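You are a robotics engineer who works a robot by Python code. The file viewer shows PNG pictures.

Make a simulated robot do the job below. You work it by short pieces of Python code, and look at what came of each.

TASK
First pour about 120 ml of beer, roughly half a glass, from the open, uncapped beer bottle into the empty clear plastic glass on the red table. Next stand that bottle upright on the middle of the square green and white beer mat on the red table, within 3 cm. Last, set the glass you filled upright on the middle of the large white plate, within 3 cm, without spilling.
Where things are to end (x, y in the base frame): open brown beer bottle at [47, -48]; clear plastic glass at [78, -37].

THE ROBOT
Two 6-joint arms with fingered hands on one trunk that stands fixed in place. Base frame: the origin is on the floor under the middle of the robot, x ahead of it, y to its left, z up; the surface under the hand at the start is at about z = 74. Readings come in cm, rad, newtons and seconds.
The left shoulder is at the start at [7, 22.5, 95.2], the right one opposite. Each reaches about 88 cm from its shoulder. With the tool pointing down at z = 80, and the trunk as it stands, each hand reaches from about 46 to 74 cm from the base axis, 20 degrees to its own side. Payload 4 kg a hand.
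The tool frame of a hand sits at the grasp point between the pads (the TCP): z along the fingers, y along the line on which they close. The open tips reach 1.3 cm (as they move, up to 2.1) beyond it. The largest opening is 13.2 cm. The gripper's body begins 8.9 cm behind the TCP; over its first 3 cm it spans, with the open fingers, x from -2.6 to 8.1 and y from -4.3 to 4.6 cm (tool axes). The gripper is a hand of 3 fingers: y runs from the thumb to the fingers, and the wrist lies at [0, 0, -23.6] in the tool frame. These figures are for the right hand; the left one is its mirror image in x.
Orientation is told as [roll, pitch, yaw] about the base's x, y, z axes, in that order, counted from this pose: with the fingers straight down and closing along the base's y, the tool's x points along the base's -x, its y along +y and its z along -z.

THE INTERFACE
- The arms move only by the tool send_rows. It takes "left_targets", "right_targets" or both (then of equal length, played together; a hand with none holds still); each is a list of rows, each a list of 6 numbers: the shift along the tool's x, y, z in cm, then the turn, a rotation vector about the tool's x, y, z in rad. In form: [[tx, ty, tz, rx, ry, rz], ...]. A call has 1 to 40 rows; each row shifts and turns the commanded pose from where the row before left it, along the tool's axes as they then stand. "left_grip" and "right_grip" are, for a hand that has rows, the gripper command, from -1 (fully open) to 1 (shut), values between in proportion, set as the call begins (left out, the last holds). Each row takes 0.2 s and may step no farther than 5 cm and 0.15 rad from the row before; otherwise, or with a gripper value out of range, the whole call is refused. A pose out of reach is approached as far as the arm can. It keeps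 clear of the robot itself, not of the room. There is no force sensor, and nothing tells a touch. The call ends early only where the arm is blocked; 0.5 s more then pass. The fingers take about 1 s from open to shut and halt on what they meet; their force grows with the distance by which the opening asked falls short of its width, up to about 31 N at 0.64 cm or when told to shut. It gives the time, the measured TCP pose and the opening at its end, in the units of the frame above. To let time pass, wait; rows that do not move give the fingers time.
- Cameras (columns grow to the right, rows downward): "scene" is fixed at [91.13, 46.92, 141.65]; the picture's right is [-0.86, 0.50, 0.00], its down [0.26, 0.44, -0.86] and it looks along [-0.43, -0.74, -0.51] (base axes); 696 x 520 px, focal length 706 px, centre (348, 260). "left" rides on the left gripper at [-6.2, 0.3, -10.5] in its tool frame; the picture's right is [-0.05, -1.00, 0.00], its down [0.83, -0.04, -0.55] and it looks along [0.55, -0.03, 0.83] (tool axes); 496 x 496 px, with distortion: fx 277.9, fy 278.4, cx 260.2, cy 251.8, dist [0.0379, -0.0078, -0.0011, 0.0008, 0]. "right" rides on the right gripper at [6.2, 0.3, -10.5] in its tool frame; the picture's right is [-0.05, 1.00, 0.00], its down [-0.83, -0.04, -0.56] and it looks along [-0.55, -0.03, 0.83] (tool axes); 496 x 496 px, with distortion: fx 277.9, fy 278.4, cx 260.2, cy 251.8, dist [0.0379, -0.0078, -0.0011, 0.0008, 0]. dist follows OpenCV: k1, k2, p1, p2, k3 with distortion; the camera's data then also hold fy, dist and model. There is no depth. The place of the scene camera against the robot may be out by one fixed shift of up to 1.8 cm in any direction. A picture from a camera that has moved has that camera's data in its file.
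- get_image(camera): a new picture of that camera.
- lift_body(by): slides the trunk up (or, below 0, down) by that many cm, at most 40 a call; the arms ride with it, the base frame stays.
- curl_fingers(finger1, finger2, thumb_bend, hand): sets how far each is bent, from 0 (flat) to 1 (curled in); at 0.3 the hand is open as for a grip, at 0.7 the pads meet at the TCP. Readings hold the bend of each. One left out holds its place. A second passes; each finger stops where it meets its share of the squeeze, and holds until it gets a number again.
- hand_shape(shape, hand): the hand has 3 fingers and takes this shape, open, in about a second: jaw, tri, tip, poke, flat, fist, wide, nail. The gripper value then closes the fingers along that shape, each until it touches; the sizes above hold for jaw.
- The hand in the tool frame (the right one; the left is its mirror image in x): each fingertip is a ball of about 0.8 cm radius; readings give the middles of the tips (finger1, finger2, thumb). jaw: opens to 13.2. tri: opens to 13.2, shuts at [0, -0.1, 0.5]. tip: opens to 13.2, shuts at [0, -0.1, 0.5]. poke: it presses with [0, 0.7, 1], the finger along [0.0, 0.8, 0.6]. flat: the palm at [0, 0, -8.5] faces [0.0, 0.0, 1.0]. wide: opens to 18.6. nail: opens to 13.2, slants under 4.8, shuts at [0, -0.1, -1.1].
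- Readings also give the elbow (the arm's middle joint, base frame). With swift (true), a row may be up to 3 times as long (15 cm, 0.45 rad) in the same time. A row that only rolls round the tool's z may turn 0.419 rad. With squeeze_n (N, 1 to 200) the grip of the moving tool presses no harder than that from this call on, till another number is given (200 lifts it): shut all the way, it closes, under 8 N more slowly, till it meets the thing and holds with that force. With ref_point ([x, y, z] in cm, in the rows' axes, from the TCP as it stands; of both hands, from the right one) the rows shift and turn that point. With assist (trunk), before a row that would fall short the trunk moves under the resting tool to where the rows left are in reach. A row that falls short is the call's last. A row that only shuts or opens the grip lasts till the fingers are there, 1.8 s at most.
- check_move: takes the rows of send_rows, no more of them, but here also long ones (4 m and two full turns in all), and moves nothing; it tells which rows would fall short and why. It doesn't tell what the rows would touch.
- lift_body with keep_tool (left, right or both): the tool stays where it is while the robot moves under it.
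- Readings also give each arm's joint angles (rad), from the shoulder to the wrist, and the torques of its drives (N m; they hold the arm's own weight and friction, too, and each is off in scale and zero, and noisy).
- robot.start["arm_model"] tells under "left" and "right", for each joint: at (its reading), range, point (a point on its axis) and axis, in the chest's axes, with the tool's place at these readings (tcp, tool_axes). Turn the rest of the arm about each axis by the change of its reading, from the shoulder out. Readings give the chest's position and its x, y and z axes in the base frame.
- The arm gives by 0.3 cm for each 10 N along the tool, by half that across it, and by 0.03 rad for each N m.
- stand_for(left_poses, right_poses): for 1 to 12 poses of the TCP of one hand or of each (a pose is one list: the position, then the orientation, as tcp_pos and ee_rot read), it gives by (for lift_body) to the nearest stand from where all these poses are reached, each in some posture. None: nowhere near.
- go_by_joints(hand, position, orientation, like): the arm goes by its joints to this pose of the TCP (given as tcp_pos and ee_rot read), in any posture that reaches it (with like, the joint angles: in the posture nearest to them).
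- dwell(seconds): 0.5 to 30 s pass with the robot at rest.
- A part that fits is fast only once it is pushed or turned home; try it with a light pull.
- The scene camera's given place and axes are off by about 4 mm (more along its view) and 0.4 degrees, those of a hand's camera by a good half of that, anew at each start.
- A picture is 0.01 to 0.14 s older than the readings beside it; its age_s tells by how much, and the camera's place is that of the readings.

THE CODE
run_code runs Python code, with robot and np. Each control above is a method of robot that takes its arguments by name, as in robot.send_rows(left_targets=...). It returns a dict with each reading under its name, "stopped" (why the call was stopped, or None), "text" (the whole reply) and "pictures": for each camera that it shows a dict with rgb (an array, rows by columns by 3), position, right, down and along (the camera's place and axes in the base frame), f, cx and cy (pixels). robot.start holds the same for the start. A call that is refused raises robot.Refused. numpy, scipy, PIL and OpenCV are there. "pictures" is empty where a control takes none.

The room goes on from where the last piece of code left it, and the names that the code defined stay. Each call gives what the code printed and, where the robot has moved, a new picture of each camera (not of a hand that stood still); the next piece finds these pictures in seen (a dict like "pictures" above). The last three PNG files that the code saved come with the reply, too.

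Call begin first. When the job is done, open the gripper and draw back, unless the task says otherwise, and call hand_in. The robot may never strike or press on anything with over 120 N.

Request:
begin()

```text
The code runs in /workdir/runs/start0.
clock: 0.0
left_tcp_pos: [54.76, 22.35, 102.52]
left_ee_rot: [-0.001, 0.001, 0.0]
left_grip_width: 13.2
left_shape: jaw
left_bend: [0.3, 0.3, 0.3]
left_fingertips: [[-1.13, 7.4, 0.42], [1.2, 7.39, 0.58], [-0.05, -7.54, 0.34]]
left_joint angles: [2.803, 0.0, 0.0, 1.25, 0.0, -1.536, 1.571]
left_joint torques: [12.01, -0.48, 0.44, -6.58, 0.11, 0.15, 0.09]
left_elbow: [20.96, 22.27, 124.67]
right_tcp_pos: [42.04, -49.19, 112.17]
right_ee_rot: [-0.002, 0.045, 0.002]
right_grip_width: 13.18
right_shape: jaw
right_bend: [0.3, 0.3, 0.3]
right_fingertips: [[1.26, 7.42, 0.45], [-1.13, 7.35, 0.47], [0.02, -7.52, 0.44]]
right_joint angles: [3.0, 0.527, 0.0, 0.962, -0.578, -1.977, -1.894]
right_joint torques: [40.0, -6.41, -1.23, -4.02, 0.22, -0.2, -0.46]
right_elbow: [13.82, -38.59, 122.35]
trunk travel left (down, up): [-48.5, 35.5]
chest position: [1.83, 0.01, 95.28]
chest axes: [[0.9998, 0.0001, -0.019], [-0.0001, 1.0, 0.0], [0.019, 0.0, 0.9998]]
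at 0 s; pictures: scene, right, left
```

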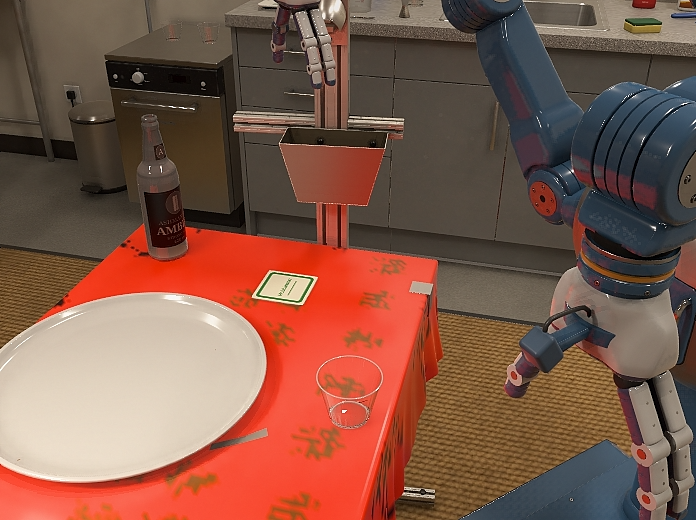

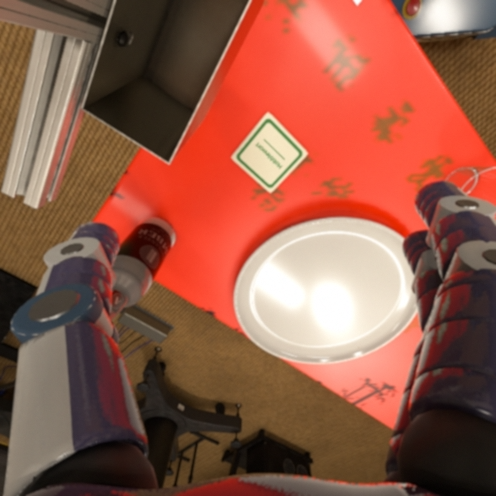

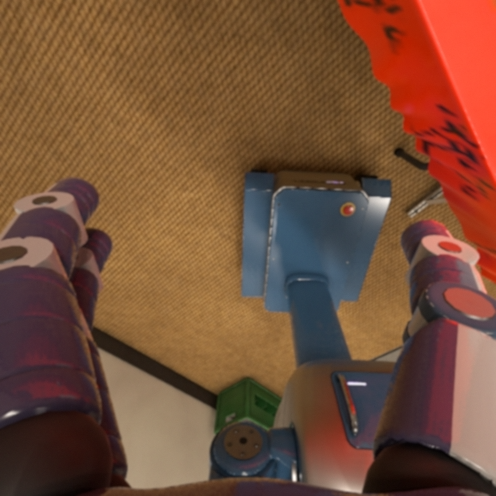

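```python
import json
print(robot.start.keys())
for c,p in robot.start['pictures'].items():
    print(c,{k:(v if k!='rgb' else v.shape) for k,v in p.items()})
print(robot.start['arm_model'])
from PIL import Image
for c,p in robot.start['pictures'].items():
    im=Image.fromarray(p['rgb']); im.resize((im.width*2,im.height*2),Image.LANCZOS).save(f'{c}0.png')
```

```text
dict_keys(['stopped', 'text', 'clock', 'left_tcp_pos', 'left_ee_rot', 'left_grip_width', 'left_shape', 'left_bend', 'left_fingertips', 'left_joint angles', 'left_joint torques', 'left_elbow', 'right_tcp_pos', 'right_ee_rot', 'right_grip_width', 'right_shape', 'right_bend', 'right_fingertips', 'right_joint angles', 'right_joint torques', 'right_elbow', 'trunk travel left (down, up)', 'chest position', 'chest axes', 'pictures', 'arm_model'])
scene {'position': array([ 91.13,  46.92, 141.65]), 'right': array([-0.8637,  0.504 ,  0.    ]), 'down': array([ 0.2567,  0.44  , -0.8605]), 'along': array([-0.4337, -0.7433, -0.5094]), 'f': 706.5, 'cx': 348.0, 'cy': 260.0, 'age_s': 0.111, 'rgb': (520, 696, 3)}
right {'position': array([ 36.33, -48.78, 122.95]), 'right': array([ 0.0491,  0.9988, -0.0039]), 'down': array([ 0.854 , -0.04  ,  0.5187]), 'along': array([ 0.5179, -0.0288, -0.8549]), 'f': 277.9, 'cx': 260.2, 'cy': 251.8, 'fy': 278.4, 'dist': array([ 0.0379, -0.0078, -0.0011,  0.0008,  0.    ]), 'model': 'radial', 'age_s': 0.051, 'rgb': (496, 496, 3)}
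left {'position': array([ 60.91,  22.7 , 112.85]), 'right': array([ 5.230e-02, -9.987e-01, -4.000e-04]), 'down': array([-0.83  , -0.0437,  0.5561]), 'along': array([-0.5554, -0.0288, -0.8311]), 'f': 277.9, 'cx': 260.2, 'cy': 251.8, 'fy': 278.4, 'dist': array([ 0.0379, -0.0078, -0.0011,  0.0008,  0.    ]), 'model': 'radial', 'age_s': 0.04, 'rgb': (496, 496, 3)}
{'left': {'at': [2.8037, 0.0, 0.0, 1.25053, 0.0, -1.53572, 1.57062], 'range': [[-1.15192, 2.96706], [-0.40143, 2.56563], [0.0, 0.0], [0.03491, 2.51327], [-2.86234, 2.86234], [-2.00713, 2.00713], [-3.00197, 3.00197]], 'point': [[5.18, 15.5, 0.14], [5.18, 22.5, 0.14], [8.22, 22.5, 9.33], [18.15, 22.5, 29.83], [28.3, 22.5, 32.84], [49.89, 22.5, 32.87], [50.09, 22.5, 27.38]], 'axis': [[0.0, -1.0, 0.0], [-0.9496, 0.0, 0.3135], [0.0, 0.0, 0.0], [0.0, 1.0, 0.0], [-1.0, 0.0, -0.0014], [0.0, -1.0, 0.0], [-0.0366, 0.0, 0.9993]], 'slides': [False, False, False, False, False, False, False], 'tcp': [50.75, 22.5, 9.26], 'tool_axes': [[-0.9993, 0.0001, -0.0366], [0.0001, 1.0, 0.0], [0.0366, 0.0, -0.9993]]}, 'right': {'at': [3.00092, 0.52779, 0.0, 0.96098, -0.57858, -1.97798, -1.89438], 'range': [[-1.15192, 2.96706], [-0.40143, 2.56563], [0.0, 0.0], [0.03491, 2.51327], [-2.86234, 2.86234], [-2.00713, 2.00713], [-3.00197, 3.00197]], 'point': [[5.18, -15.5, 0.14], [5.18, -22.5, 0.14], [6.2, -27.37, 8.44], [11.54, -38.74, 27.44], [18.97, -42.91, 33.73], [37.83, -49.14, 42.19], [37.8, -49.15, 36.69]], 'axis': [[0.0, -1.0, 0.0], [0.9926, 0.0, -0.1213], [0.0, 0.0, 0.0], [0.0611, 0.8639, 0.4999], [0.8737, -0.2884, 0.3918], [-0.3151, -0.9491, 0.0038], [-0.0055, -0.0022, -1.0]], 'slides': [False, False, False, False, False, False, False], 'tcp': [37.7, -49.19, 18.56], 'tool_axes': [[-1.0, -0.003, 0.0055], [-0.0031, 1.0, -0.0022], [-0.0055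, -0.0022, -1.0]]}}
at 0 s; pictures: scene0.png, right0.png, left0.png
```

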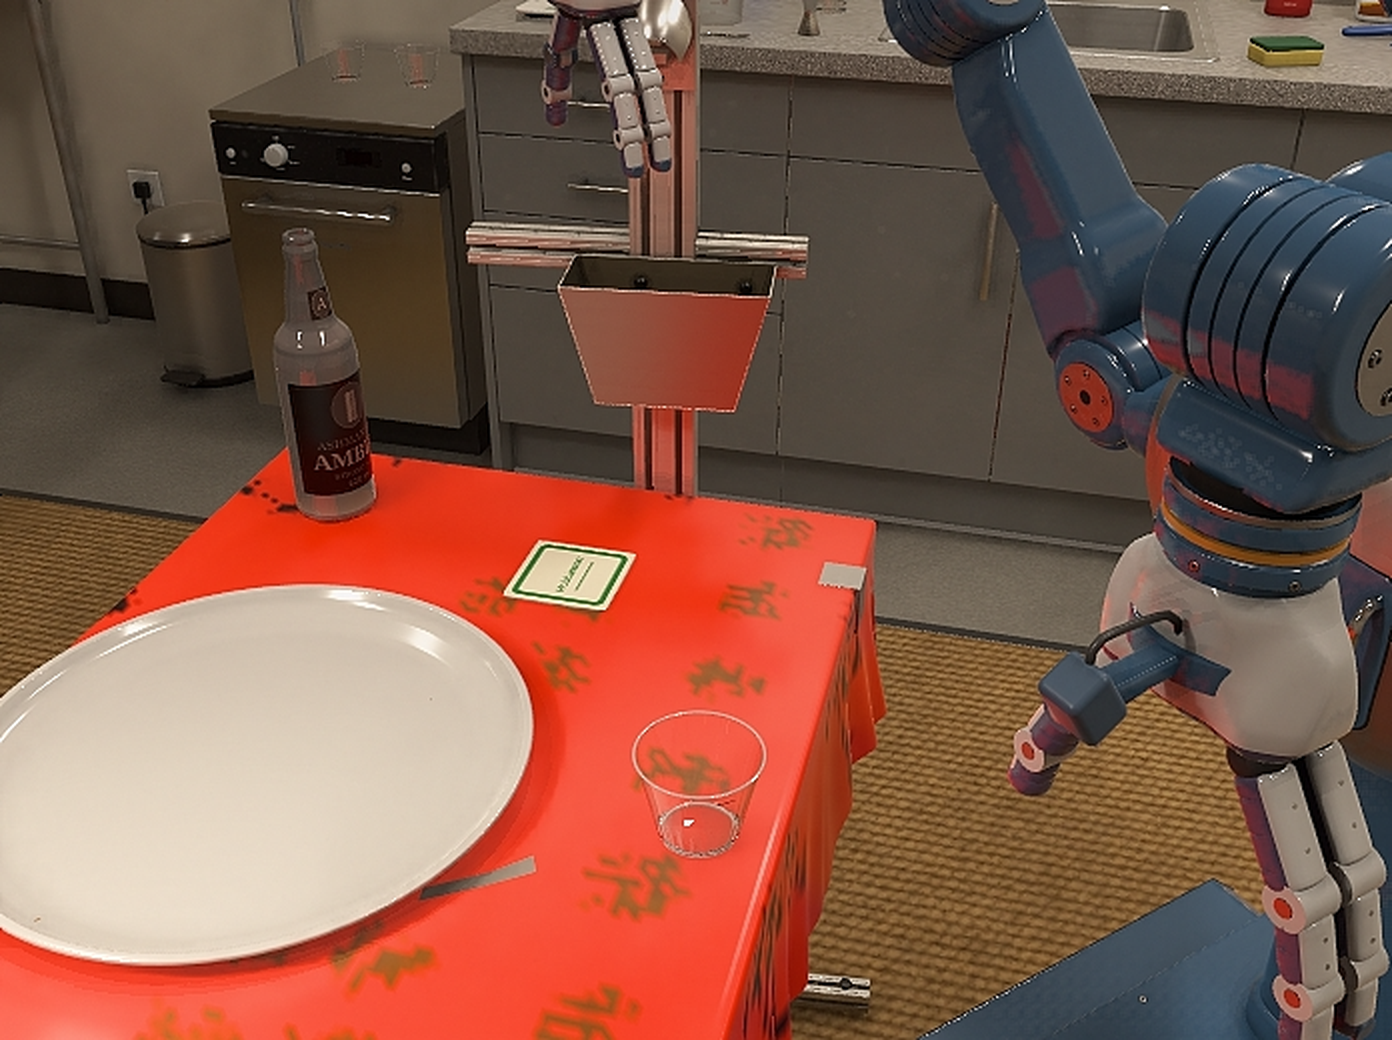

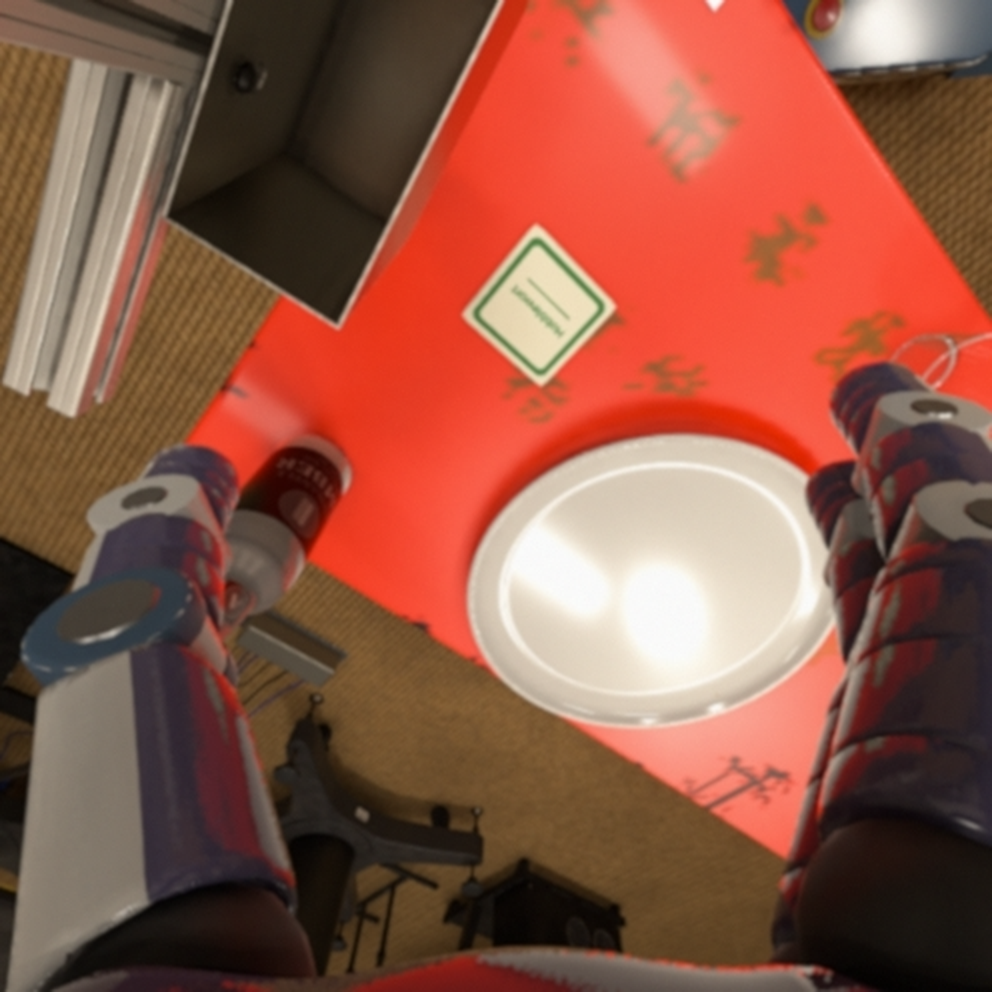

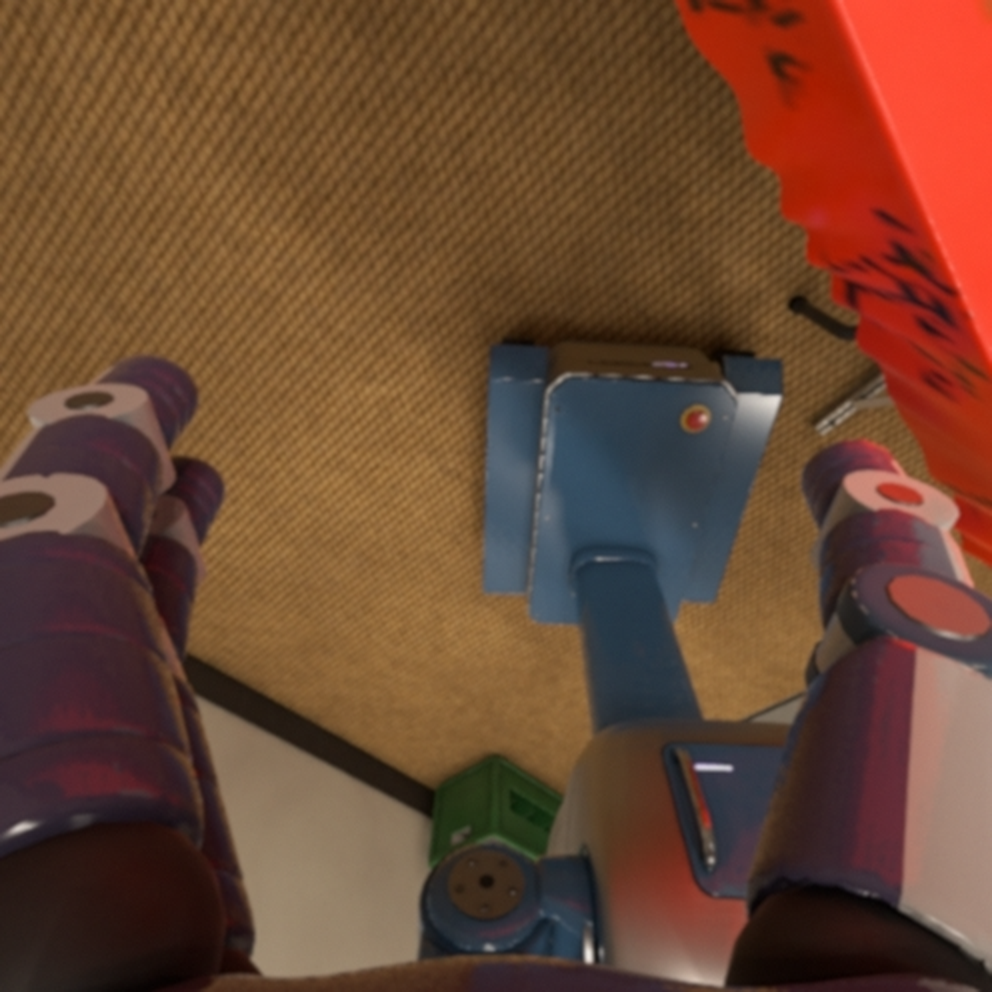

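```python
import cv2
from scipy.spatial.transform import Rotation as Rot
np.set_printoptions(precision=2,suppress=True,linewidth=150)
def ray(p,u,v):
    if 'dist' in p and p.get('dist') is not None:
        K=np.array([[p['f'],0,p['cx']],[0,p['fy'],p['cy']],[0,0,1]])
        x,y=cv2.undistortPoints(np.array([[[u,v]]],float),K,np.array(p['dist'],float))[0,0]
    else:
        x,y=(u-p['cx'])/p['f'],(v-p['cy'])/p['f']
    d=np.array(p['along'])+x*np.array(p['right'])+y*np.array(p['down'])
    return np.array(p['position'],float),d/np.linalg.norm(d)
def onz(p,u,v,z):
    o,d=ray(p,u,v); return o+d*(z-o[2])/d[2]
def proj(p,X):
    X=np.atleast_2d(np.array(X,float))-np.array(p['position'])
    c=np.stack([X@p['right'],X@p['down'],X@p['along']],1)
    x,y=c[:,0]/c[:,2],c[:,1]/c[:,2]
    if 'dist' in p and p.get('dist') is not None:
        k1,k2,p1,p2,k3=p['dist']; r2=x*x+y*y; s=1+k1*r2+k2*r2*r2+k3*r2**3
        x,y=x*s+2*p1*x*y+p2*(r2+2*x*x), y*s+p1*(r2+2*y*y)+2*p2*x*y
        return np.stack([p['f']*x+p['cx'],p['fy']*y+p['cy']],1)
    return np.stack([p['f']*x+p['cx'],p['f']*y+p['cy']],1)
def tri(*obs):
    A=np.zeros((3,3));b=np.zeros(3);rs=[]
    for p,u,v in obs:
        o,d=ray(p,u,v);M=np.eye(3)-np.outer(d,d);A+=M;b+=M@o;rs.append((o,M))
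    X=np.linalg.solve(A,b);return X,[round(float(np.linalg.norm(M@(X-o))),2) for o,M in rs]
S0=robot.start['pictures']['scene'];R0=robot.start['pictures']['right'];L0=robot.start['pictures']['left']
# mat corners
sc=[(541,540),(636,553),(603,611),(503,596)]
rc=[(463,314),(537,224),(618,305),(541,386)]
for s,r in zip(sc,rc):
    print('mat',tri((S0,s[0]/2,s[1]/2),(R0,r[0]/2,r[1]/2)),onz(S0,s[0]/2,s[1]/2,74),onz(R0,r[0]/2,r[1]/2,74))
print('bin corner',tri((S0,558/2,287/2),(R0,339/2,327/2)),tri((S0,574/2,255/2),(R0,166/2,216/2)))
print('bottle base',onz(S0,337/2,500/2,74),onz(R0,318/2,465/2,74))
print('glass',onz(S0,699/2,830/2,74))
print('table corners',onz(S0,875/2,520/2,74),onz(S0,290/2,450/2,74),onz(S0,700/2,1040/2,74))
def crop(p,box,k,name):
    im=Image.fromarray(p['rgb']).crop(box); im.resize((im.width*k,im.height*k),Image.BICUBIC).save(name)
crop(S0,(110,100,230,280),6,'a.png');crop(S0,(290,335,410,445),8,'b.png');crop(S0,(220,0,420,260),4,'c.png')
```

```text
mat (array([ 47.45, -54.69,  74.39]), [0.65, 0.65]) [ 47.64 -55.85  74.  ] [ 46.96 -54.39  74.  ]
mat (array([ 41.05, -48.23,  74.59]), [0.68, 0.68]) [ 41.17 -49.47  74.  ] [ 40.51 -47.88  74.  ]
mat (array([ 47.54, -41.72,  74.33]), [0.82, 0.82]) [ 47.97 -42.69  74.  ] [ 46.88 -41.27  74.  ]
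mat (array([ 54.07, -48.25,  74.19]), [0.61, 0.61]) [ 54.37 -49.07  74.  ] [ 53.58 -47.94  74.  ]
bin corner (array([ 42.94, -57.98,  96.7 ]), [0.68, 0.68]) (array([ 38.28, -64.18,  96.76]), [0.78, 0.78])
bottle base [ 61.48 -72.48  74.  ] [ 60.62 -70.15  74.  ]
glass [ 54.39 -15.64  74.  ]
table corners [ 19.   -43.31  74.  ] [ 62.4  -84.96  74.  ] [63.15 -0.57 74.  ]
at 0 s; pictures: a.png, b.png, c.png
```

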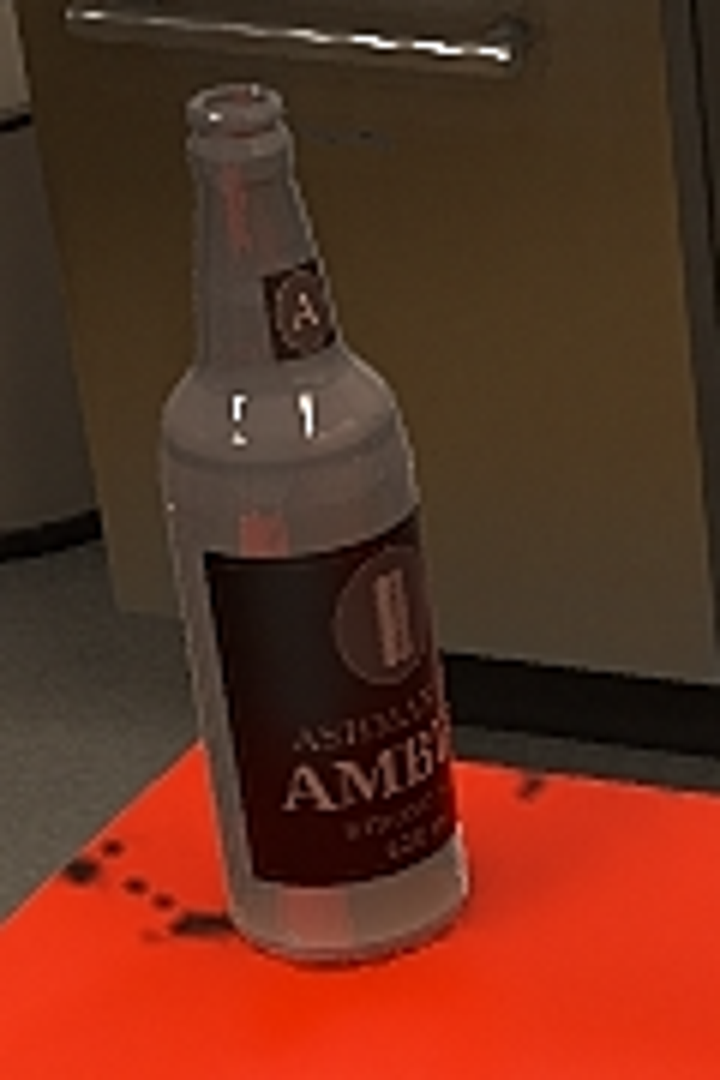

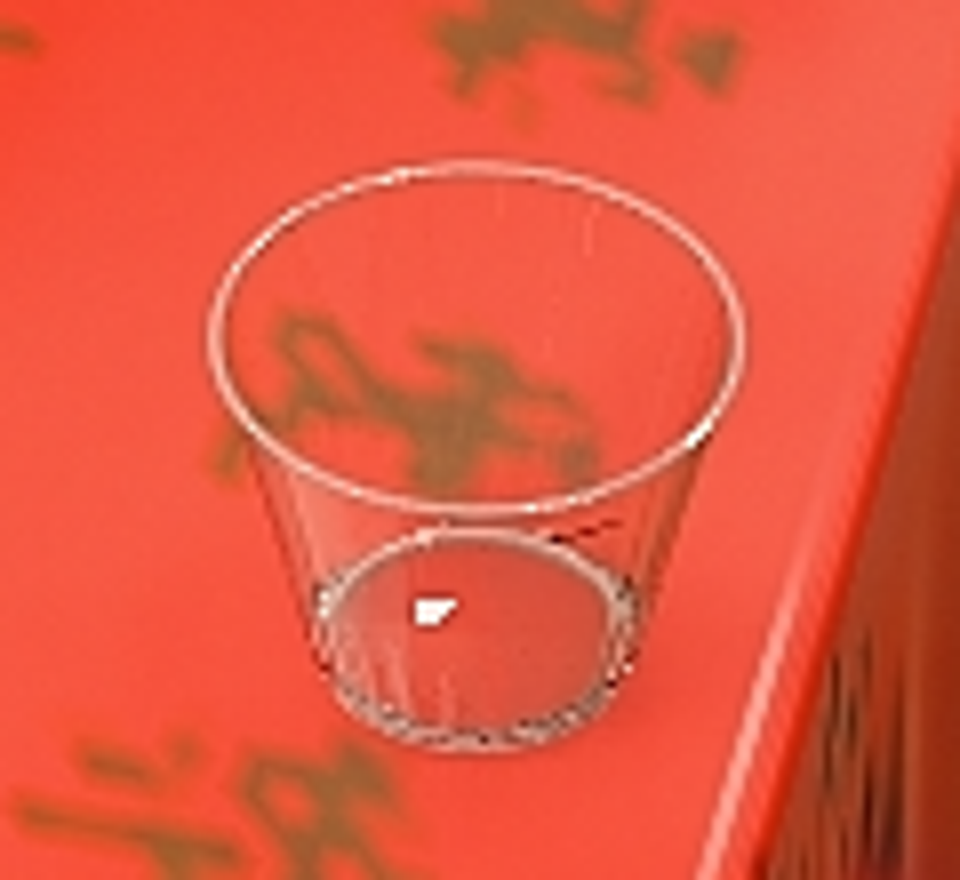

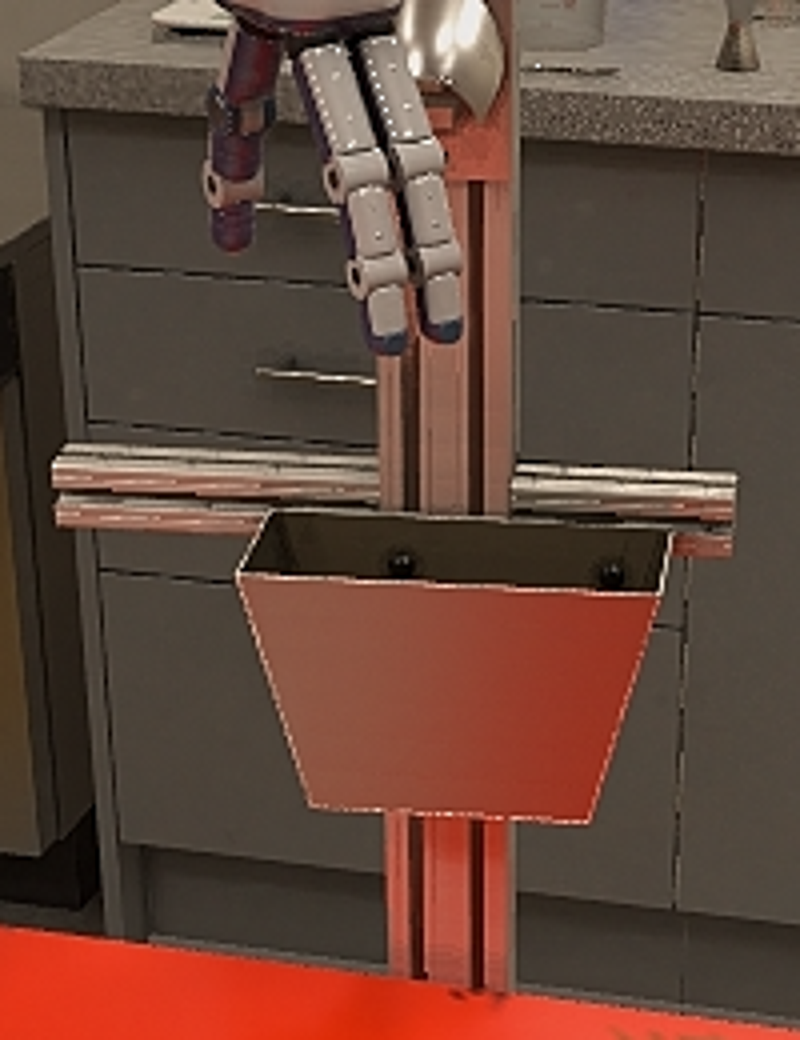

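```python
from scipy.optimize import least_squares
AM=robot.start['arm_model']
BASE=np.array([[-1,0,0],[0,1,0],[0,0,-1.]]).T
def R_of(rpy): return Rot.from_euler('xyz',rpy).as_matrix()@BASE
def rpy_of(R): return Rot.from_matrix(R@BASE.T).as_euler('xyz')
st=dict(robot.start)
def chest(s=None):
    s=s or st
    return np.array(s['chest position'],float),np.array(s['chest axes'],float).T
def fk(h,q,ch=None):
    m=AM[h];c,C=ch if ch is not None else chest()
    R=np.eye(3);t=np.zeros(3);pts=[]
    for i in range(7):
        p=np.array(m['point'][i]);a=np.array(m['axis'][i])
        pts.append(c+C@(R@p+t))
        if np.linalg.norm(a)>0:
            Ri=Rot.from_rotvec(a/np.linalg.norm(a)*(q[i]-m['at'][i])).as_matrix()
            t=t+R@(p-Ri@p);R=R@Ri
    return c+C@(R@np.array(m['tcp'])+t),C@R@np.array(m['tool_axes']).T,np.array(pts)
for h in('left','right'):
    P,R,pts=fk(h,st[h+'_joint angles']);print(h,P,st[h+'_tcp_pos'],rpy_of(R),st[h+'_ee_rot']);print(pts)
IDX=[0,1,3,4,5,6]
def ik(h,P,R,q0,ch=None):
    rg=np.array(AM[h]['range'])[IDX]
    def f(x):
        q=np.zeros(7);q[IDX]=x;p,r,_=fk(h,q,ch)
        return np.r_[p-P,20*Rot.from_matrix(r@R.T).as_rotvec()]
    x0=np.clip(np.array(q0)[IDX],rg[:,0]+1e-3,rg[:,1]-1e-3)
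    r=least_squares(f,x0,bounds=(rg[:,0],rg[:,1]),max_nfev=60)
    q=np.zeros(7);q[IDX]=r.x;return q,float(np.linalg.norm(r.fun))
print(R_of(st['right_ee_rot']))
z=96.7
print('bin',[onz(S0,u/2,v/2,z) for u,v in[(558,287),(574,255),(776,264),(771,298)]])
print('bar end',tri((S0,468/2,232/2),(R0,50/2,405/2)),tri((S0,468/2,232/2),(R0,5/2,383/2)))
print('bar', [onz(S0,u/2,v/2,96.7) for u,v in[(468,230),(474,222),(808,237),(808,244)]])
```

```text
left [ 52.75  22.52 103.56] [54.76, 22.35, 102.52] [-0.   -0.02  0.  ] [-0.001, 0.001, 0.0]
[[  7.01  15.51  95.32]
 [  7.01  22.51  95.32]
 [ 10.23  22.51 104.45]
 [ 20.56  22.51 124.75]
 [ 30.77  22.51 127.56]
 [ 52.35  22.51 127.18]
 [ 52.45  22.52 121.69]]
right [ 39.92 -49.14 113.09] [42.04, -49.19, 112.17] [-0.    0.03  0.  ] [-0.002, 0.045, 0.002]
[[  7.01 -15.49  95.32]
 [  7.01 -22.49  95.32]
 [  8.2  -27.35 103.6 ]
 [ 13.92 -38.71 122.5 ]
 [ 21.48 -42.87 128.64]
 [ 40.52 -49.08 136.71]
 [ 40.38 -49.09 131.21]]
[[-1.   -0.   -0.04]
 [-0.    1.   -0.  ]
 [ 0.04 -0.   -1.  ]]
bin [array([ 43.22, -58.89,  96.7 ]), array([ 38.53, -65.36,  96.7 ]), array([ 23.85, -54.1 ,  96.7 ]), array([ 28.68, -47.46,  96.7 ])]
bar end (array([ 45.6 , -72.06,  97.76]), [0.53, 0.53]) (array([ 44.72, -74.39,  96.91]), [0.52, 0.52])
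bar [array([ 44.26, -76.66,  96.7 ]), array([ 42.86, -78.54,  96.7 ]), array([ 17.31, -58.63,  96.7 ]), array([ 18.39, -57.03,  96.7 ])]
at 0 s; pictures: none, as the robot has not moved
```

```python
r=robot.dwell(seconds=0.5);print(r['text']);st.update(r)
for h in('left','right'):
    P,R,pts=fk(h,st[h+'_joint angles']);print(h,P,st[h+'_tcp_pos'],rpy_of(R),st[h+'_ee_rot'],pts[3])
```

```text
clock: 0.5
left_tcp_pos: [54.74, 22.5, 102.44]
left_ee_rot: [-0.001, 0.003, 0.0]
left_grip_width: 13.2
left_shape: jaw
left_bend: [0.3, 0.3, 0.3]
left_fingertips: [[-1.13, 7.4, 0.42], [1.2, 7.39, 0.58], [-0.05, -7.54, 0.34]]
left_joint angles: [2.801, 0.0, 0.0, 1.25, 0.0, -1.536, 1.571]
left_joint torques: [11.52, -0.2, 0.36, -6.69, 0.13, 0.17, 0.08]
left_elbow: [20.68, 22.56, 124.53]
right_tcp_pos: [42.08, -49.14, 112.22]
right_ee_rot: [-0.005, 0.046, 0.005]
right_grip_width: 13.18
right_shape: jaw
right_bend: [0.3, 0.3, 0.3]
right_fingertips: [[1.26, 7.42, 0.45], [-1.13, 7.35, 0.47], [0.02, -7.52, 0.44]]
right_joint angles: [2.997, 0.525, 0.0, 0.958, -0.576, -1.977, -1.895]
right_joint torques: [9.36, -7.05, -1.36, -3.88, 0.27, -0.14, -0.51]
right_elbow: [13.84, -38.71, 122.33]
trunk travel left (down, up): [-48.5, 35.5]
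chest position: [1.81, -0.06, 95.21]
chest axes: [[0.9998, 0.0001, -0.0191], [-0.0001, 1.0, 0.0], [0.0191, 0.0, 0.9998]]
left [ 52.75  22.45 103.39] [54.74, 22.5, 102.44] [-0.   -0.02  0.  ] [-0.001, 0.003, 0.0] [ 20.6   22.44 124.65]
right [ 39.99 -49.18 113.06] [42.08, -49.14, 112.22] [-0.    0.02  0.  ] [-0.005, 0.046, 0.005] [ 13.99 -38.72 122.44]
at 1 s; pictures: scene
```

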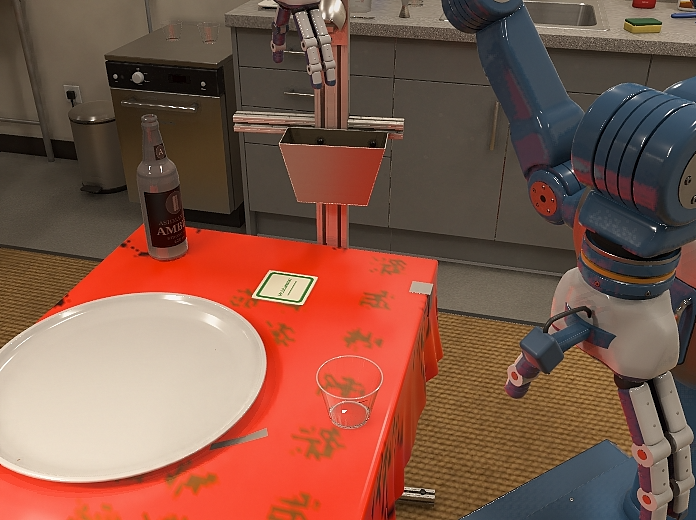

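```python
_fk0=fk
def fk(h,q,ch=None):
    P,R,pts=_fk0(h,q,ch)
    C=Rot.from_rotvec([0,0.019,0]).as_matrix()
    pts=pts.copy();pts[5:]=pts[5:]@C.T
    return C@P,C@R,pts
for h in('left','right'):
    P,R,pts=fk(h,st[h+'_joint angles']);print(h,P,st[h+'_tcp_pos'],rpy_of(R))
def side(psi,pitch=0,roll=0,hand='right'):
    # tool z heading psi, pitched down by pitch; camera on top; roll>0 tips the top to the left
    psi,pitch,roll=np.radians([psi,pitch,roll])
    z=np.array([np.cos(psi)*np.cos(pitch),np.sin(psi)*np.cos(pitch),-np.sin(pitch)])
    x=np.array([np.cos(psi)*np.sin(pitch),np.sin(psi)*np.sin(pitch),np.cos(pitch)])
    if hand=='left': x=-x
    R=np.stack([x,np.cross(z,x),z],1)
    return R@Rot.from_rotvec([0,0,-roll]).as_matrix()
def chz(dz):
    c,C=chest(robot.start);return c+C@np.array([0,0,dz]),C
rng=np.random.default_rng(0)
def allik(h,P,R,ch,n=14):
    rg=np.array(AM[h]['range']);out=[]
    for i in range(n):
        q,e=ik(h,np.array(P,float),R,rng.uniform(rg[:,0],rg[:,1]),ch)
        if e<0.05 and not any(np.abs(q-o).max()<0.05 for o in out): out.append(q)
    return out
for dz in(0,10,20):
  for name,P,R in[('bottle-60',(61,-71,85),side(-60)),('bottle-75',(61,-71,85),side(-75)),('mat-45',(47,-48,85),side(-45)),('pour0',(54,-32,86),side(-10,0,0)),('pour',(54,-32,86),side(-10,0,85))]:
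    for q in allik('right',P,R,chz(dz)):
        pts=fk('right',q,chz(dz))[2];print(dz,name,q,'elbow',pts[3],'wrist',pts[5])
```

```text
left [ 54.71  22.45 102.37] [54.74, 22.5, 102.44] [0. 0. 0.]
right [ 42.13 -49.18 112.28] [42.08, -49.14, 112.22] [-0.    0.04  0.  ]
0 bottle-60 [ 2.33  0.88  0.    1.54 -2.85 -1.2  -2.25] elbow [ 24.01 -47.39 107.18] wrist [ 49.19 -50.53  85.  ]
0 bottle-60 [2.33 0.88 0.   1.54 0.29 1.2  0.9 ] elbow [ 24.01 -47.39 107.18] wrist [ 49.18 -50.54  85.  ]
0 bottle-75 [2.16 0.66 0.   1.35 0.73 1.26 0.87] elbow [ 29.97 -42.16 106.96] wrist [ 54.88 -48.18  85.  ]
0 bottle-75 [ 2.16  0.66  0.    1.35 -2.42 -1.26 -2.27] elbow [ 29.97 -42.16 106.96] wrist [ 54.89 -48.17  85.  ]
10 bottle-60 [ 1.98  0.76  0.    1.4  -2.81 -1.22 -1.97] elbow [ 29.83 -44.75 111.78] wrist [ 49.19 -50.53  85.  ]
10 bottle-60 [1.98 0.76 0.   1.4  0.33 1.22 1.17] elbow [ 29.84 -44.75 111.79] wrist [ 49.18 -50.54  85.  ]
10 bottle-75 [1.86 0.59 0.   1.2  0.78 1.23 1.05] elbow [ 33.83 -40.32 110.06] wrist [ 54.88 -48.18  85.  ]
10 bottle-75 [ 1.86  0.59  0.    1.2  -2.36 -1.23 -2.09] elbow [ 33.83 -40.33 110.06] wrist [ 54.89 -48.17  85.  ]
10 mat-45 [ 2.7   2.34  0.    2.34 -0.84  1.31 -0.12] elbow [  0.22 -45.56  83.68] wrist [ 30.29 -31.29  85.  ]
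10 mat-45 [2.1  0.8  0.   2.34 0.06 1.99 1.24] elbow [ 28.2  -45.56 114.07] wrist [ 30.29 -31.29  85.  ]
10 pour0 [ 2.08  0.5   0.    2.38 -0.28  1.87  1.25] elbow [ 33.39 -37.91 116.54] wrist [ 30.73 -27.9   86.  ]
10 pour0 [ 2.08  0.5   0.    2.38  2.86 -1.87 -1.89] elbow [ 33.38 -37.93 116.53] wrist [ 30.73 -27.9   86.  ]
10 pour [ 2.08  0.5   0.    2.38 -0.28  1.87 -0.23] elbow [ 33.39 -37.91 116.54] wrist [ 30.73 -27.9   86.  ]
10 pour [ 2.08  0.5   0.    2.38  2.86 -1.87  2.91] elbow [ 33.38 -37.93 116.53] wrist [ 30.73 -27.9   86.  ]
20 bottle-60 [ 1.6   0.62  0.    1.14 -2.68 -1.17 -1.77] elbow [ 33.72 -41.23 113.1 ] wrist [ 49.19 -50.53  85.  ]
20 bottle-60 [1.6  0.62 0.   1.14 0.47 1.17 1.37] elbow [ 33.72 -41.23 113.1 ] wrist [ 49.18 -50.54  85.  ]
20 bottle-75 [ 1.5   0.49  0.    0.91 -2.22 -1.15 -2.  ] elbow [ 35.53 -37.77 110.41] wrist [ 54.89 -48.17  85.  ]
20 bottle-75 [1.5  0.49 0.   0.91 0.92 1.15 1.14] elbow [ 35.53 -37.77 110.41] wrist [ 54.88 -48.18  85.  ]
20 mat-45 [ 1.7   0.47  0.    2.08 -2.8  -1.98 -1.48] elbow [ 36.31 -37.09 115.97] wrist [ 30.29 -31.29  85.  ]
20 mat-45 [1.7  0.47 0.   2.08 0.35 1.98 1.66] elbow [ 36.31 -37.08 115.97] wrist [ 30.29 -31.29  85.  ]
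20 pour0 [ 1.72  0.3   0.    2.12 -0.14  1.99  1.48] elbow [ 38.29 -32.11 116.81] wrist [ 30.73 -27.9   86.  ]
20 pour [ 1.72  0.3   0.    2.12 -0.14  1.99 -0.01] elbow [ 38.29 -32.11 116.81] wrist [ 30.73 -27.9   86.  ]
at 1 s; pictures: none, as the robot has not moved
```

```python
def pose(h): return np.array(st[h+'_tcp_pos'],float),R_of(st[h+'_ee_rot'])
def show(h='right'):
    print('t',st['clock'],h,st[h+'_tcp_pos'],st[h+'_ee_rot'],'w',st[h+'_grip_width'],'q',st[h+'_joint angles'],'stopped',st.get('stopped'))
def rows_from(P0,R0,poses):
    rows=[]
    for P,R in poses:
        rows.append([float(v) for v in np.r_[R0.T@(P-P0),Rot.from_matrix(R0.T@R).as_rotvec()]]);P0,R0=P,R
    return rows
def line(P0,R0,P1,R1,v=3.0,w=0.1,ease=True,nmin=2):
    P1=np.array(P1,float);rv=Rot.from_matrix(R0.T@R1).as_rotvec()
    k=1.57 if ease else 1
    n=int(max(nmin,np.ceil(k*np.linalg.norm(P1-P0)/v),np.ceil(k*np.linalg.norm(rv)/w)))
    s=np.arange(1,n+1)/n
    if ease: s=(1-np.cos(np.pi*s))/2
    return [(P0+(P1-P0)*a,R0@Rot.from_rotvec(rv*a).as_matrix()) for a in s]
def send(h,rows,**kw):
    for i in range(0,len(rows),40):
        r=robot.send_rows(**{h+'_targets':rows[i:i+40]},**kw);st.update(r)
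        if r['stopped']: print('STOPPED',r['stopped']);print(r['text']);return False
    return True
def simq(h,poses,ch=None,q=None):
    q=np.array(st[h+'_joint angles']) if q is None else q;out=[];em=0
    for P,R in poses:
        q,e=ik(h,P,R,q,ch);out.append(q);em=max(em,e)
    return np.array(out),em
def move(h,P1,R1=None,v=3.0,w=0.1,dry=False,**kw):
    P0,R0=pose(h);R1=R0 if R1 is None else R1
    ps=line(P0,R0,P1,R1,v,w);rows=rows_from(P0,R0,ps)
    if dry:
        qs,e=simq(h,ps);print('n',len(rows),'err',round(e,2),'min',qs.min(0),'max',qs.max(0),'end',qs[-1])
        print(robot.check_move(**{h+'_targets':rows[:40]})['text']);return
    ok=send(h,rows,**kw);show(h);return ok
def pic(c):
    r=robot.get_image(camera=c);return r['pictures'][c]
r=robot.lift_body(by=10);st.update(r);show()
move('right',(44,-24,112),R_of([0,0,0]),dry=True)
```

```text
t 2.3 right [42.24, -49.26, 122.2] [0.002, 0.053, 0.008] w 13.18 q [2.986, 0.524, 0.0, 0.935, -0.574, -1.997, -1.908] stopped None
n 15 err 4.06 min [ 2.97  0.04  0.    0.92 -0.57 -2.01 -1.91] max [ 2.97  0.52  0.    1.49 -0.04 -1.61 -1.57] end [ 2.97  0.04  0.    1.49 -0.04 -1.61 -1.57]
right hand would fall short: row 4, 5, 6, 7, 8, 9, 10, 11, 12, 14 (row 4: joint 1 at its end (1 is at the shoulder); short by 2.0 cm and 0.0 rad; the last pose is in reach with the trunk moved by 15.0 cm; with assist the robot looks for a place from which the rows are in reach)
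right fingertips at the last pose, as now bent (base frame): [[42.7, -16.5, 111.4], [45.1, -16.6, 111.4], [43.9, -31.4, 111.6]]
at 2 s; pictures: scene, right, left
```

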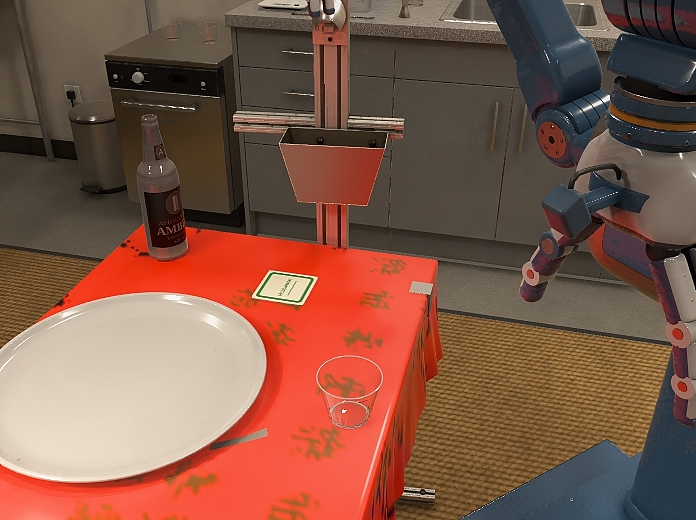

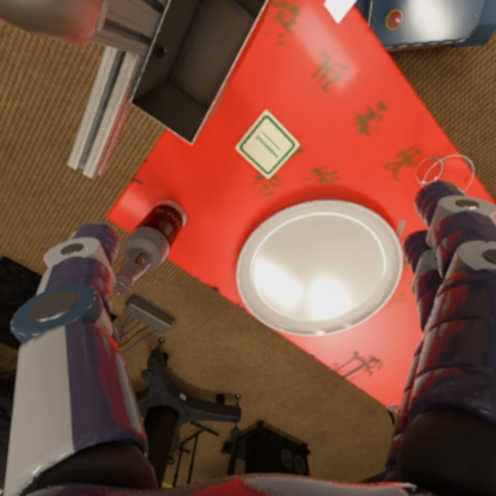

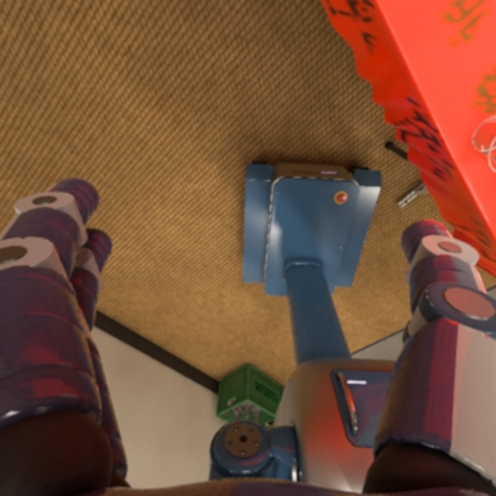

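```python
R1p=seen['right'];L1p=seen['left'];S1=seen['scene']
P0,Rr=pose('right')
ps=line(P0,Rr,(50,-45,118),R_of([0,0,0]));ps+=line(*ps[-1],(52,-24,108),R_of([0,0,0]))
qs,e=simq('right',ps);print(e,qs.min(0),qs.max(0))
rows=rows_from(P0,Rr,ps);c=robot.check_move(right_targets=rows);print(c['text'])
if 'fall short' not in c['text'] or e<0.5:
    send('right',rows);show()
```

```text
0.2262501042431911 [ 2.85  0.04  0.    0.92 -0.56 -2.   -1.91] [ 2.97  0.52  0.    1.52 -0.04 -1.36 -1.57]
every row is in reach
right fingertips at the last pose, as now bent (base frame): [[50.8, -16.6, 107.4], [53.2, -16.6, 107.5], [51.9, -31.5, 107.6]]
t 7.1 right [51.83, -24.01, 108.05] [0.0, -0.009, -0.001] w 13.18 q [2.906, 0.038, 0.0, 1.522, -0.04, -1.356, -1.571] stopped None
at 7 s; pictures: scene, right
```

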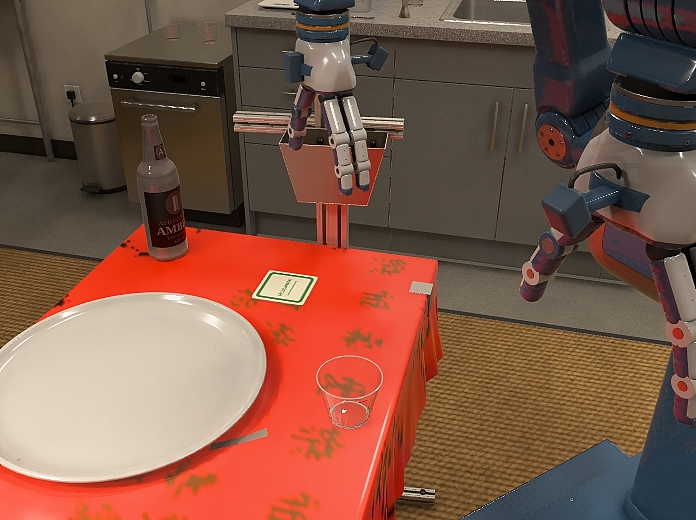

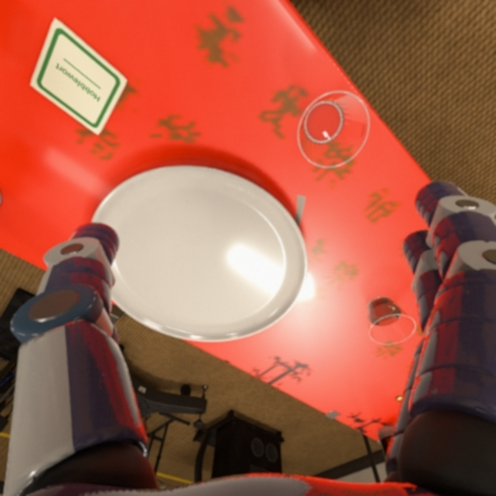

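```python
R2p=seen['right'];S2=seen['scene'];st2=dict(st)
crop(R2p,(280,75,390,185),8,'a.png');crop(S2,(260,0,420,210),5,'b.png');crop(R2p,(10,0,150,150),6,'c.png')
print('other glass',onz(R2p,383,307,74))
P,R=pose('right');print(proj(S2,[P+R@np.array(t) for t in st['right_fingertips']]))
```

```text
other glass [91.96  0.98 74.  ]
[[373.92 182.22]
 [355.94 186.33]
 [305.51 143.24]]
at 7 s; pictures: a.png, b.png, c.png
```

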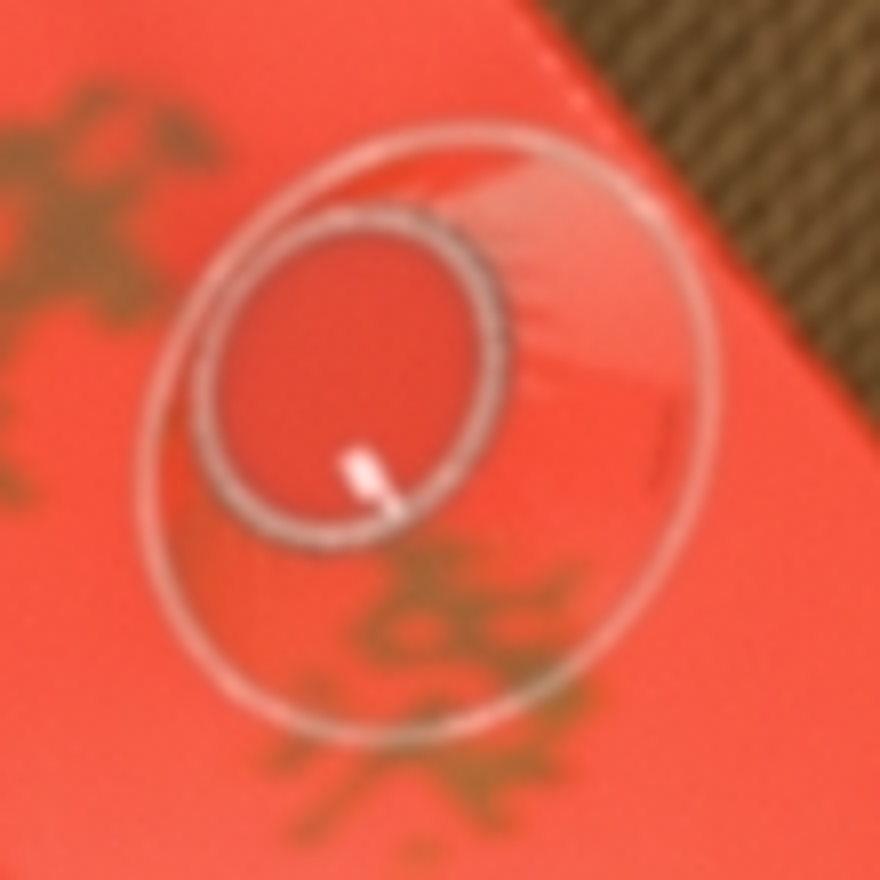

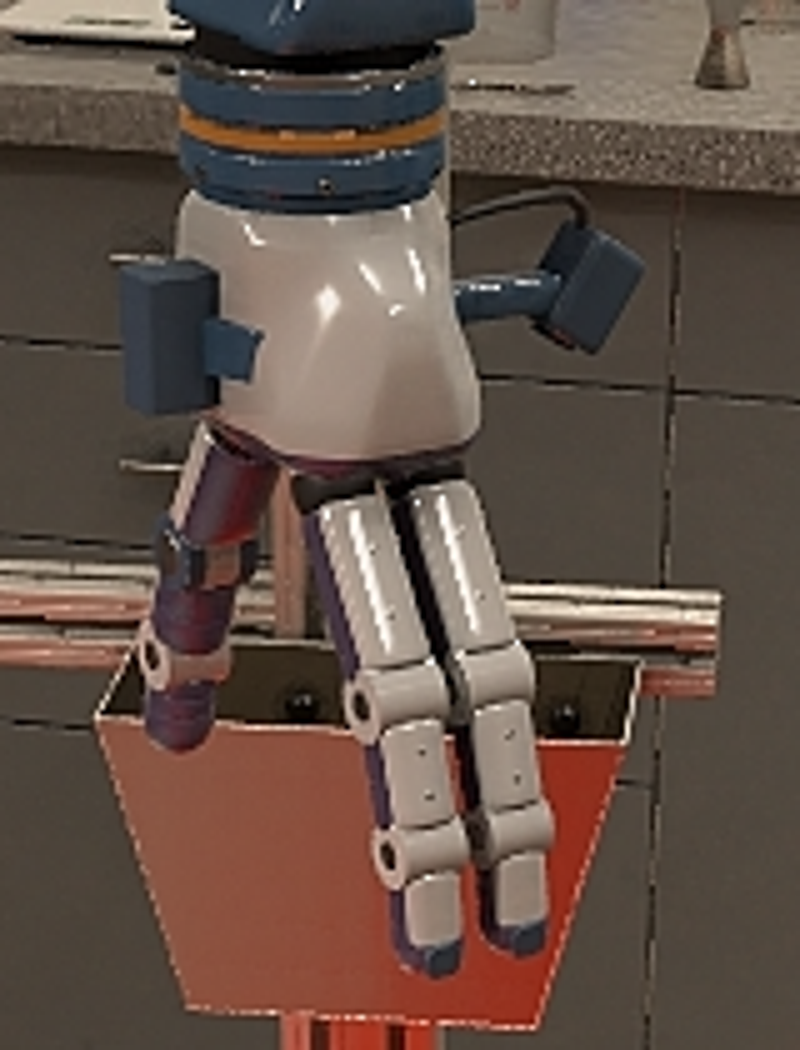

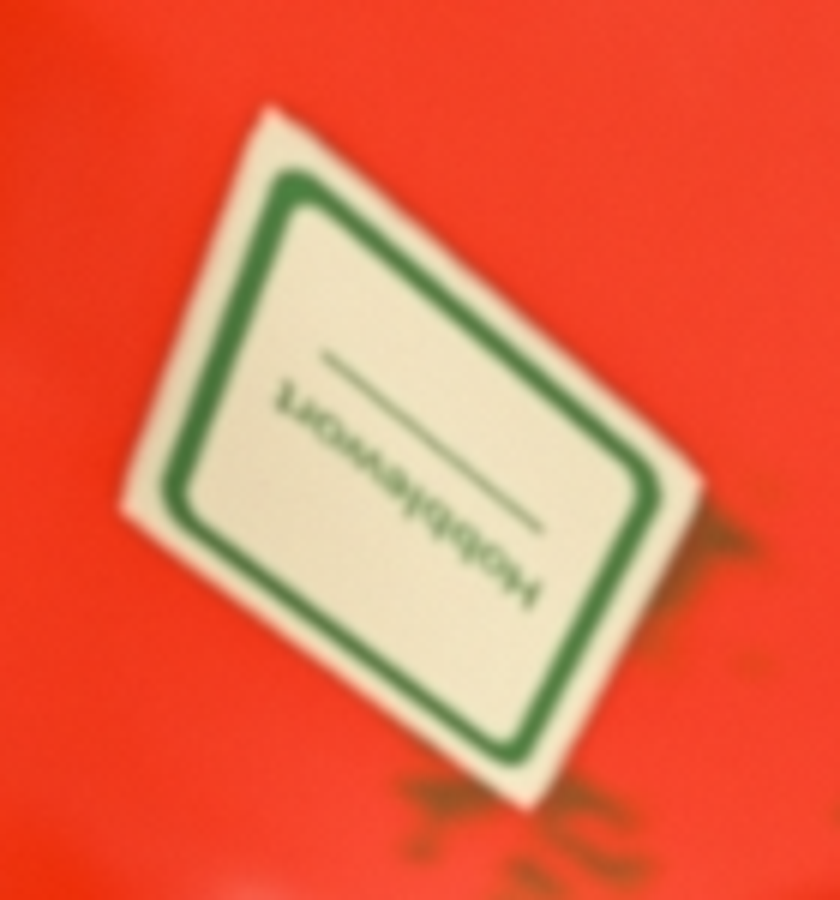

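```python
def adj(p,x):
    q=dict(p);Rm=Rot.from_rotvec(x[3:6]).as_matrix()
    q['position']=np.array(p['position'])+x[:3]
    for k in('right','down','along'): q[k]=Rm@np.array(p[k])
    return q
def adjl(p,x):
    B=np.stack([p['right'],p['down'],p['along']],1)
    return adj(p,np.r_[B@x[:3],B@x[3:6]])
matS=np.array(sc)/2;matR0=np.array(rc)/2
matR2=np.array([(118,510),(269,101),(708,484),(530,813)])/6+[10,0]
P,R=pose('right');tips=np.array([P+R@np.array(t) for t in st['right_fingertips']])
tipS=np.array([(513,922),(427,942),(180,718)])/5+[260,0]
rimS=np.array([(215,340),(475,166),(740,340),(480,512),(300,208),(650,212),(280,458),(690,445),(400,175),(560,503)])/8+[290,335]
rimR=np.array([(470,133),(710,380),(400,738),(146,480),(250,225),(650,210),(560,678),(230,685),(670,545),(360,158),(170,355)])/8+[280,75]
baseR=np.array([(375,215),(495,350),(330,537),(203,390),(250,268),(465,258),(450,478),(235,497)])/8+[280,75]
def circ_res(p,uv,c,r):
    return np.array([np.linalg.norm(onz(p,u,v,c[2])[:2]-c[:2])-r for u,v in uv])
def res(x):
    S=adj(S0,x[:6]);a=adjl(R0,x[6:12]);b=adjl(R2p,x[6:12])
    cx,cy,cz,s,th=x[12:17]
    M=np.array([[cx+s*np.cos(th+k*np.pi/2),cy+s*np.sin(th+k*np.pi/2),cz] for k in(3,2,1,0)])
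    g=x[17:20];gr=x[20]
    return np.r_[(proj(S,M)-matS).ravel()/0.7,(proj(a,M)-matR0).ravel()/0.8,(proj(b,M)-matR2).ravel()/0.8,(proj(S,tips)-tipS).ravel()/1.5,
      circ_res(S,rimS,g,gr)/0.1,circ_res(b,rimR,g,gr)/0.1,x[:3]/1.2,x[3:6]/0.005,x[6:9]/0.2,x[9:12]/0.004]
x0=np.r_[np.zeros(12),47,-48,74.2,6.5,0,53.5,-14.5,81,4.3]
o=least_squares(res,x0);x=o.x;print(np.round(x,3).tolist());print(o.fun)
XS=x[:6].copy();XR=x[6:12].copy()
SC=lambda p:adj(p,XS);RC=lambda p:adjl(p,XR)
o2=least_squares(lambda y:circ_res(RC(R2p),baseR,np.r_[y[:2],y[2]],y[3]),[53,-14,74,2.6],bounds=([0,-50,74,0],[99,0,74.6,9]));print('base',o2.x)
```

```text
[-1.037, -0.037, 0.118, 0.002, -0.0, -0.004, 0.04, -0.031, -0.013, -0.001, 0.001, 0.002, 46.892, -47.782, 74.784, 6.486, -0.005, 53.396, -14.971, 81.231, 4.338]
[-0.86  0.31  0.55  0.87  1.45 -0.37 -0.4  -0.79 -0.62  0.4   0.16 -0.66 -0.24  1.29  0.24  0.23  0.41 -0.62  0.07  0.61 -0.39 -0.27 -0.04 -0.25
  0.6  -0.29 -0.04 -0.16 -0.31  0.62 -0.78  0.3   0.1  -0.17  0.39 -0.26  0.23  0.59 -0.25 -0.15 -0.25 -0.21  0.2  -0.3   0.68 -0.01  0.28  0.25
 -0.24 -0.33 -0.08 -0.86 -0.03  0.1   0.34 -0.07 -0.87  0.2  -0.16 -0.06 -0.3   0.22  0.58]
base [ 53.45 -14.92  74.6    2.63]
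at 7 s; pictures: none, as the robot has not moved
```

```python
Pt,Rt=np.array([70,-32,110.]),side(-20,10)
q0=np.array(st['right_joint angles'])
qt,e=ik('right',Pt,Rt,[2.4,0.2,0,1.8,0.2,1.2,1.3]);print(qt,e)
for s in np.linspace(0,1,9):
    P,R,pts=fk('right',q0+(qt-q0)*s);print(P,pts[3],pts[5])
print(rpy_of(Rt))
```

```text
[2.81 0.07 0.   1.98 0.54 0.68 1.12] 3.535852579642721e-14
[ 52.1  -23.98 108.04] [ 17.62 -23.75 135.58] [ 51.89 -23.92 131.67]
[ 56.5  -22.4  106.19] [ 18.01 -23.87 135.45] [ 51.94 -23.99 129.32]
[ 60.61 -21.31 105.22] [ 18.38 -23.99 135.3 ] [ 51.84 -24.03 126.99]
[ 64.3  -20.96 105.03] [ 18.76 -24.11 135.16] [ 51.58 -24.07 124.7 ]
[ 67.37 -21.52 105.44] [ 19.14 -24.23 135.  ] [ 51.17 -24.09 122.45]
[ 69.64 -23.04 106.28] [ 19.51 -24.35 134.84] [ 50.62 -24.1  120.25]
[ 70.93 -25.44 107.39] [ 19.88 -24.47 134.68] [ 49.93 -24.09 118.13]
[ 71.08 -28.52 108.65] [ 20.25 -24.59 134.51] [ 49.09 -24.07 116.07]
[ 70. -32. 110.] [ 20.61 -24.71 134.34] [ 48.13 -24.04 114.1 ]
[0.   1.4  2.79]
at 7 s; pictures: none, as the robot has not moved
```

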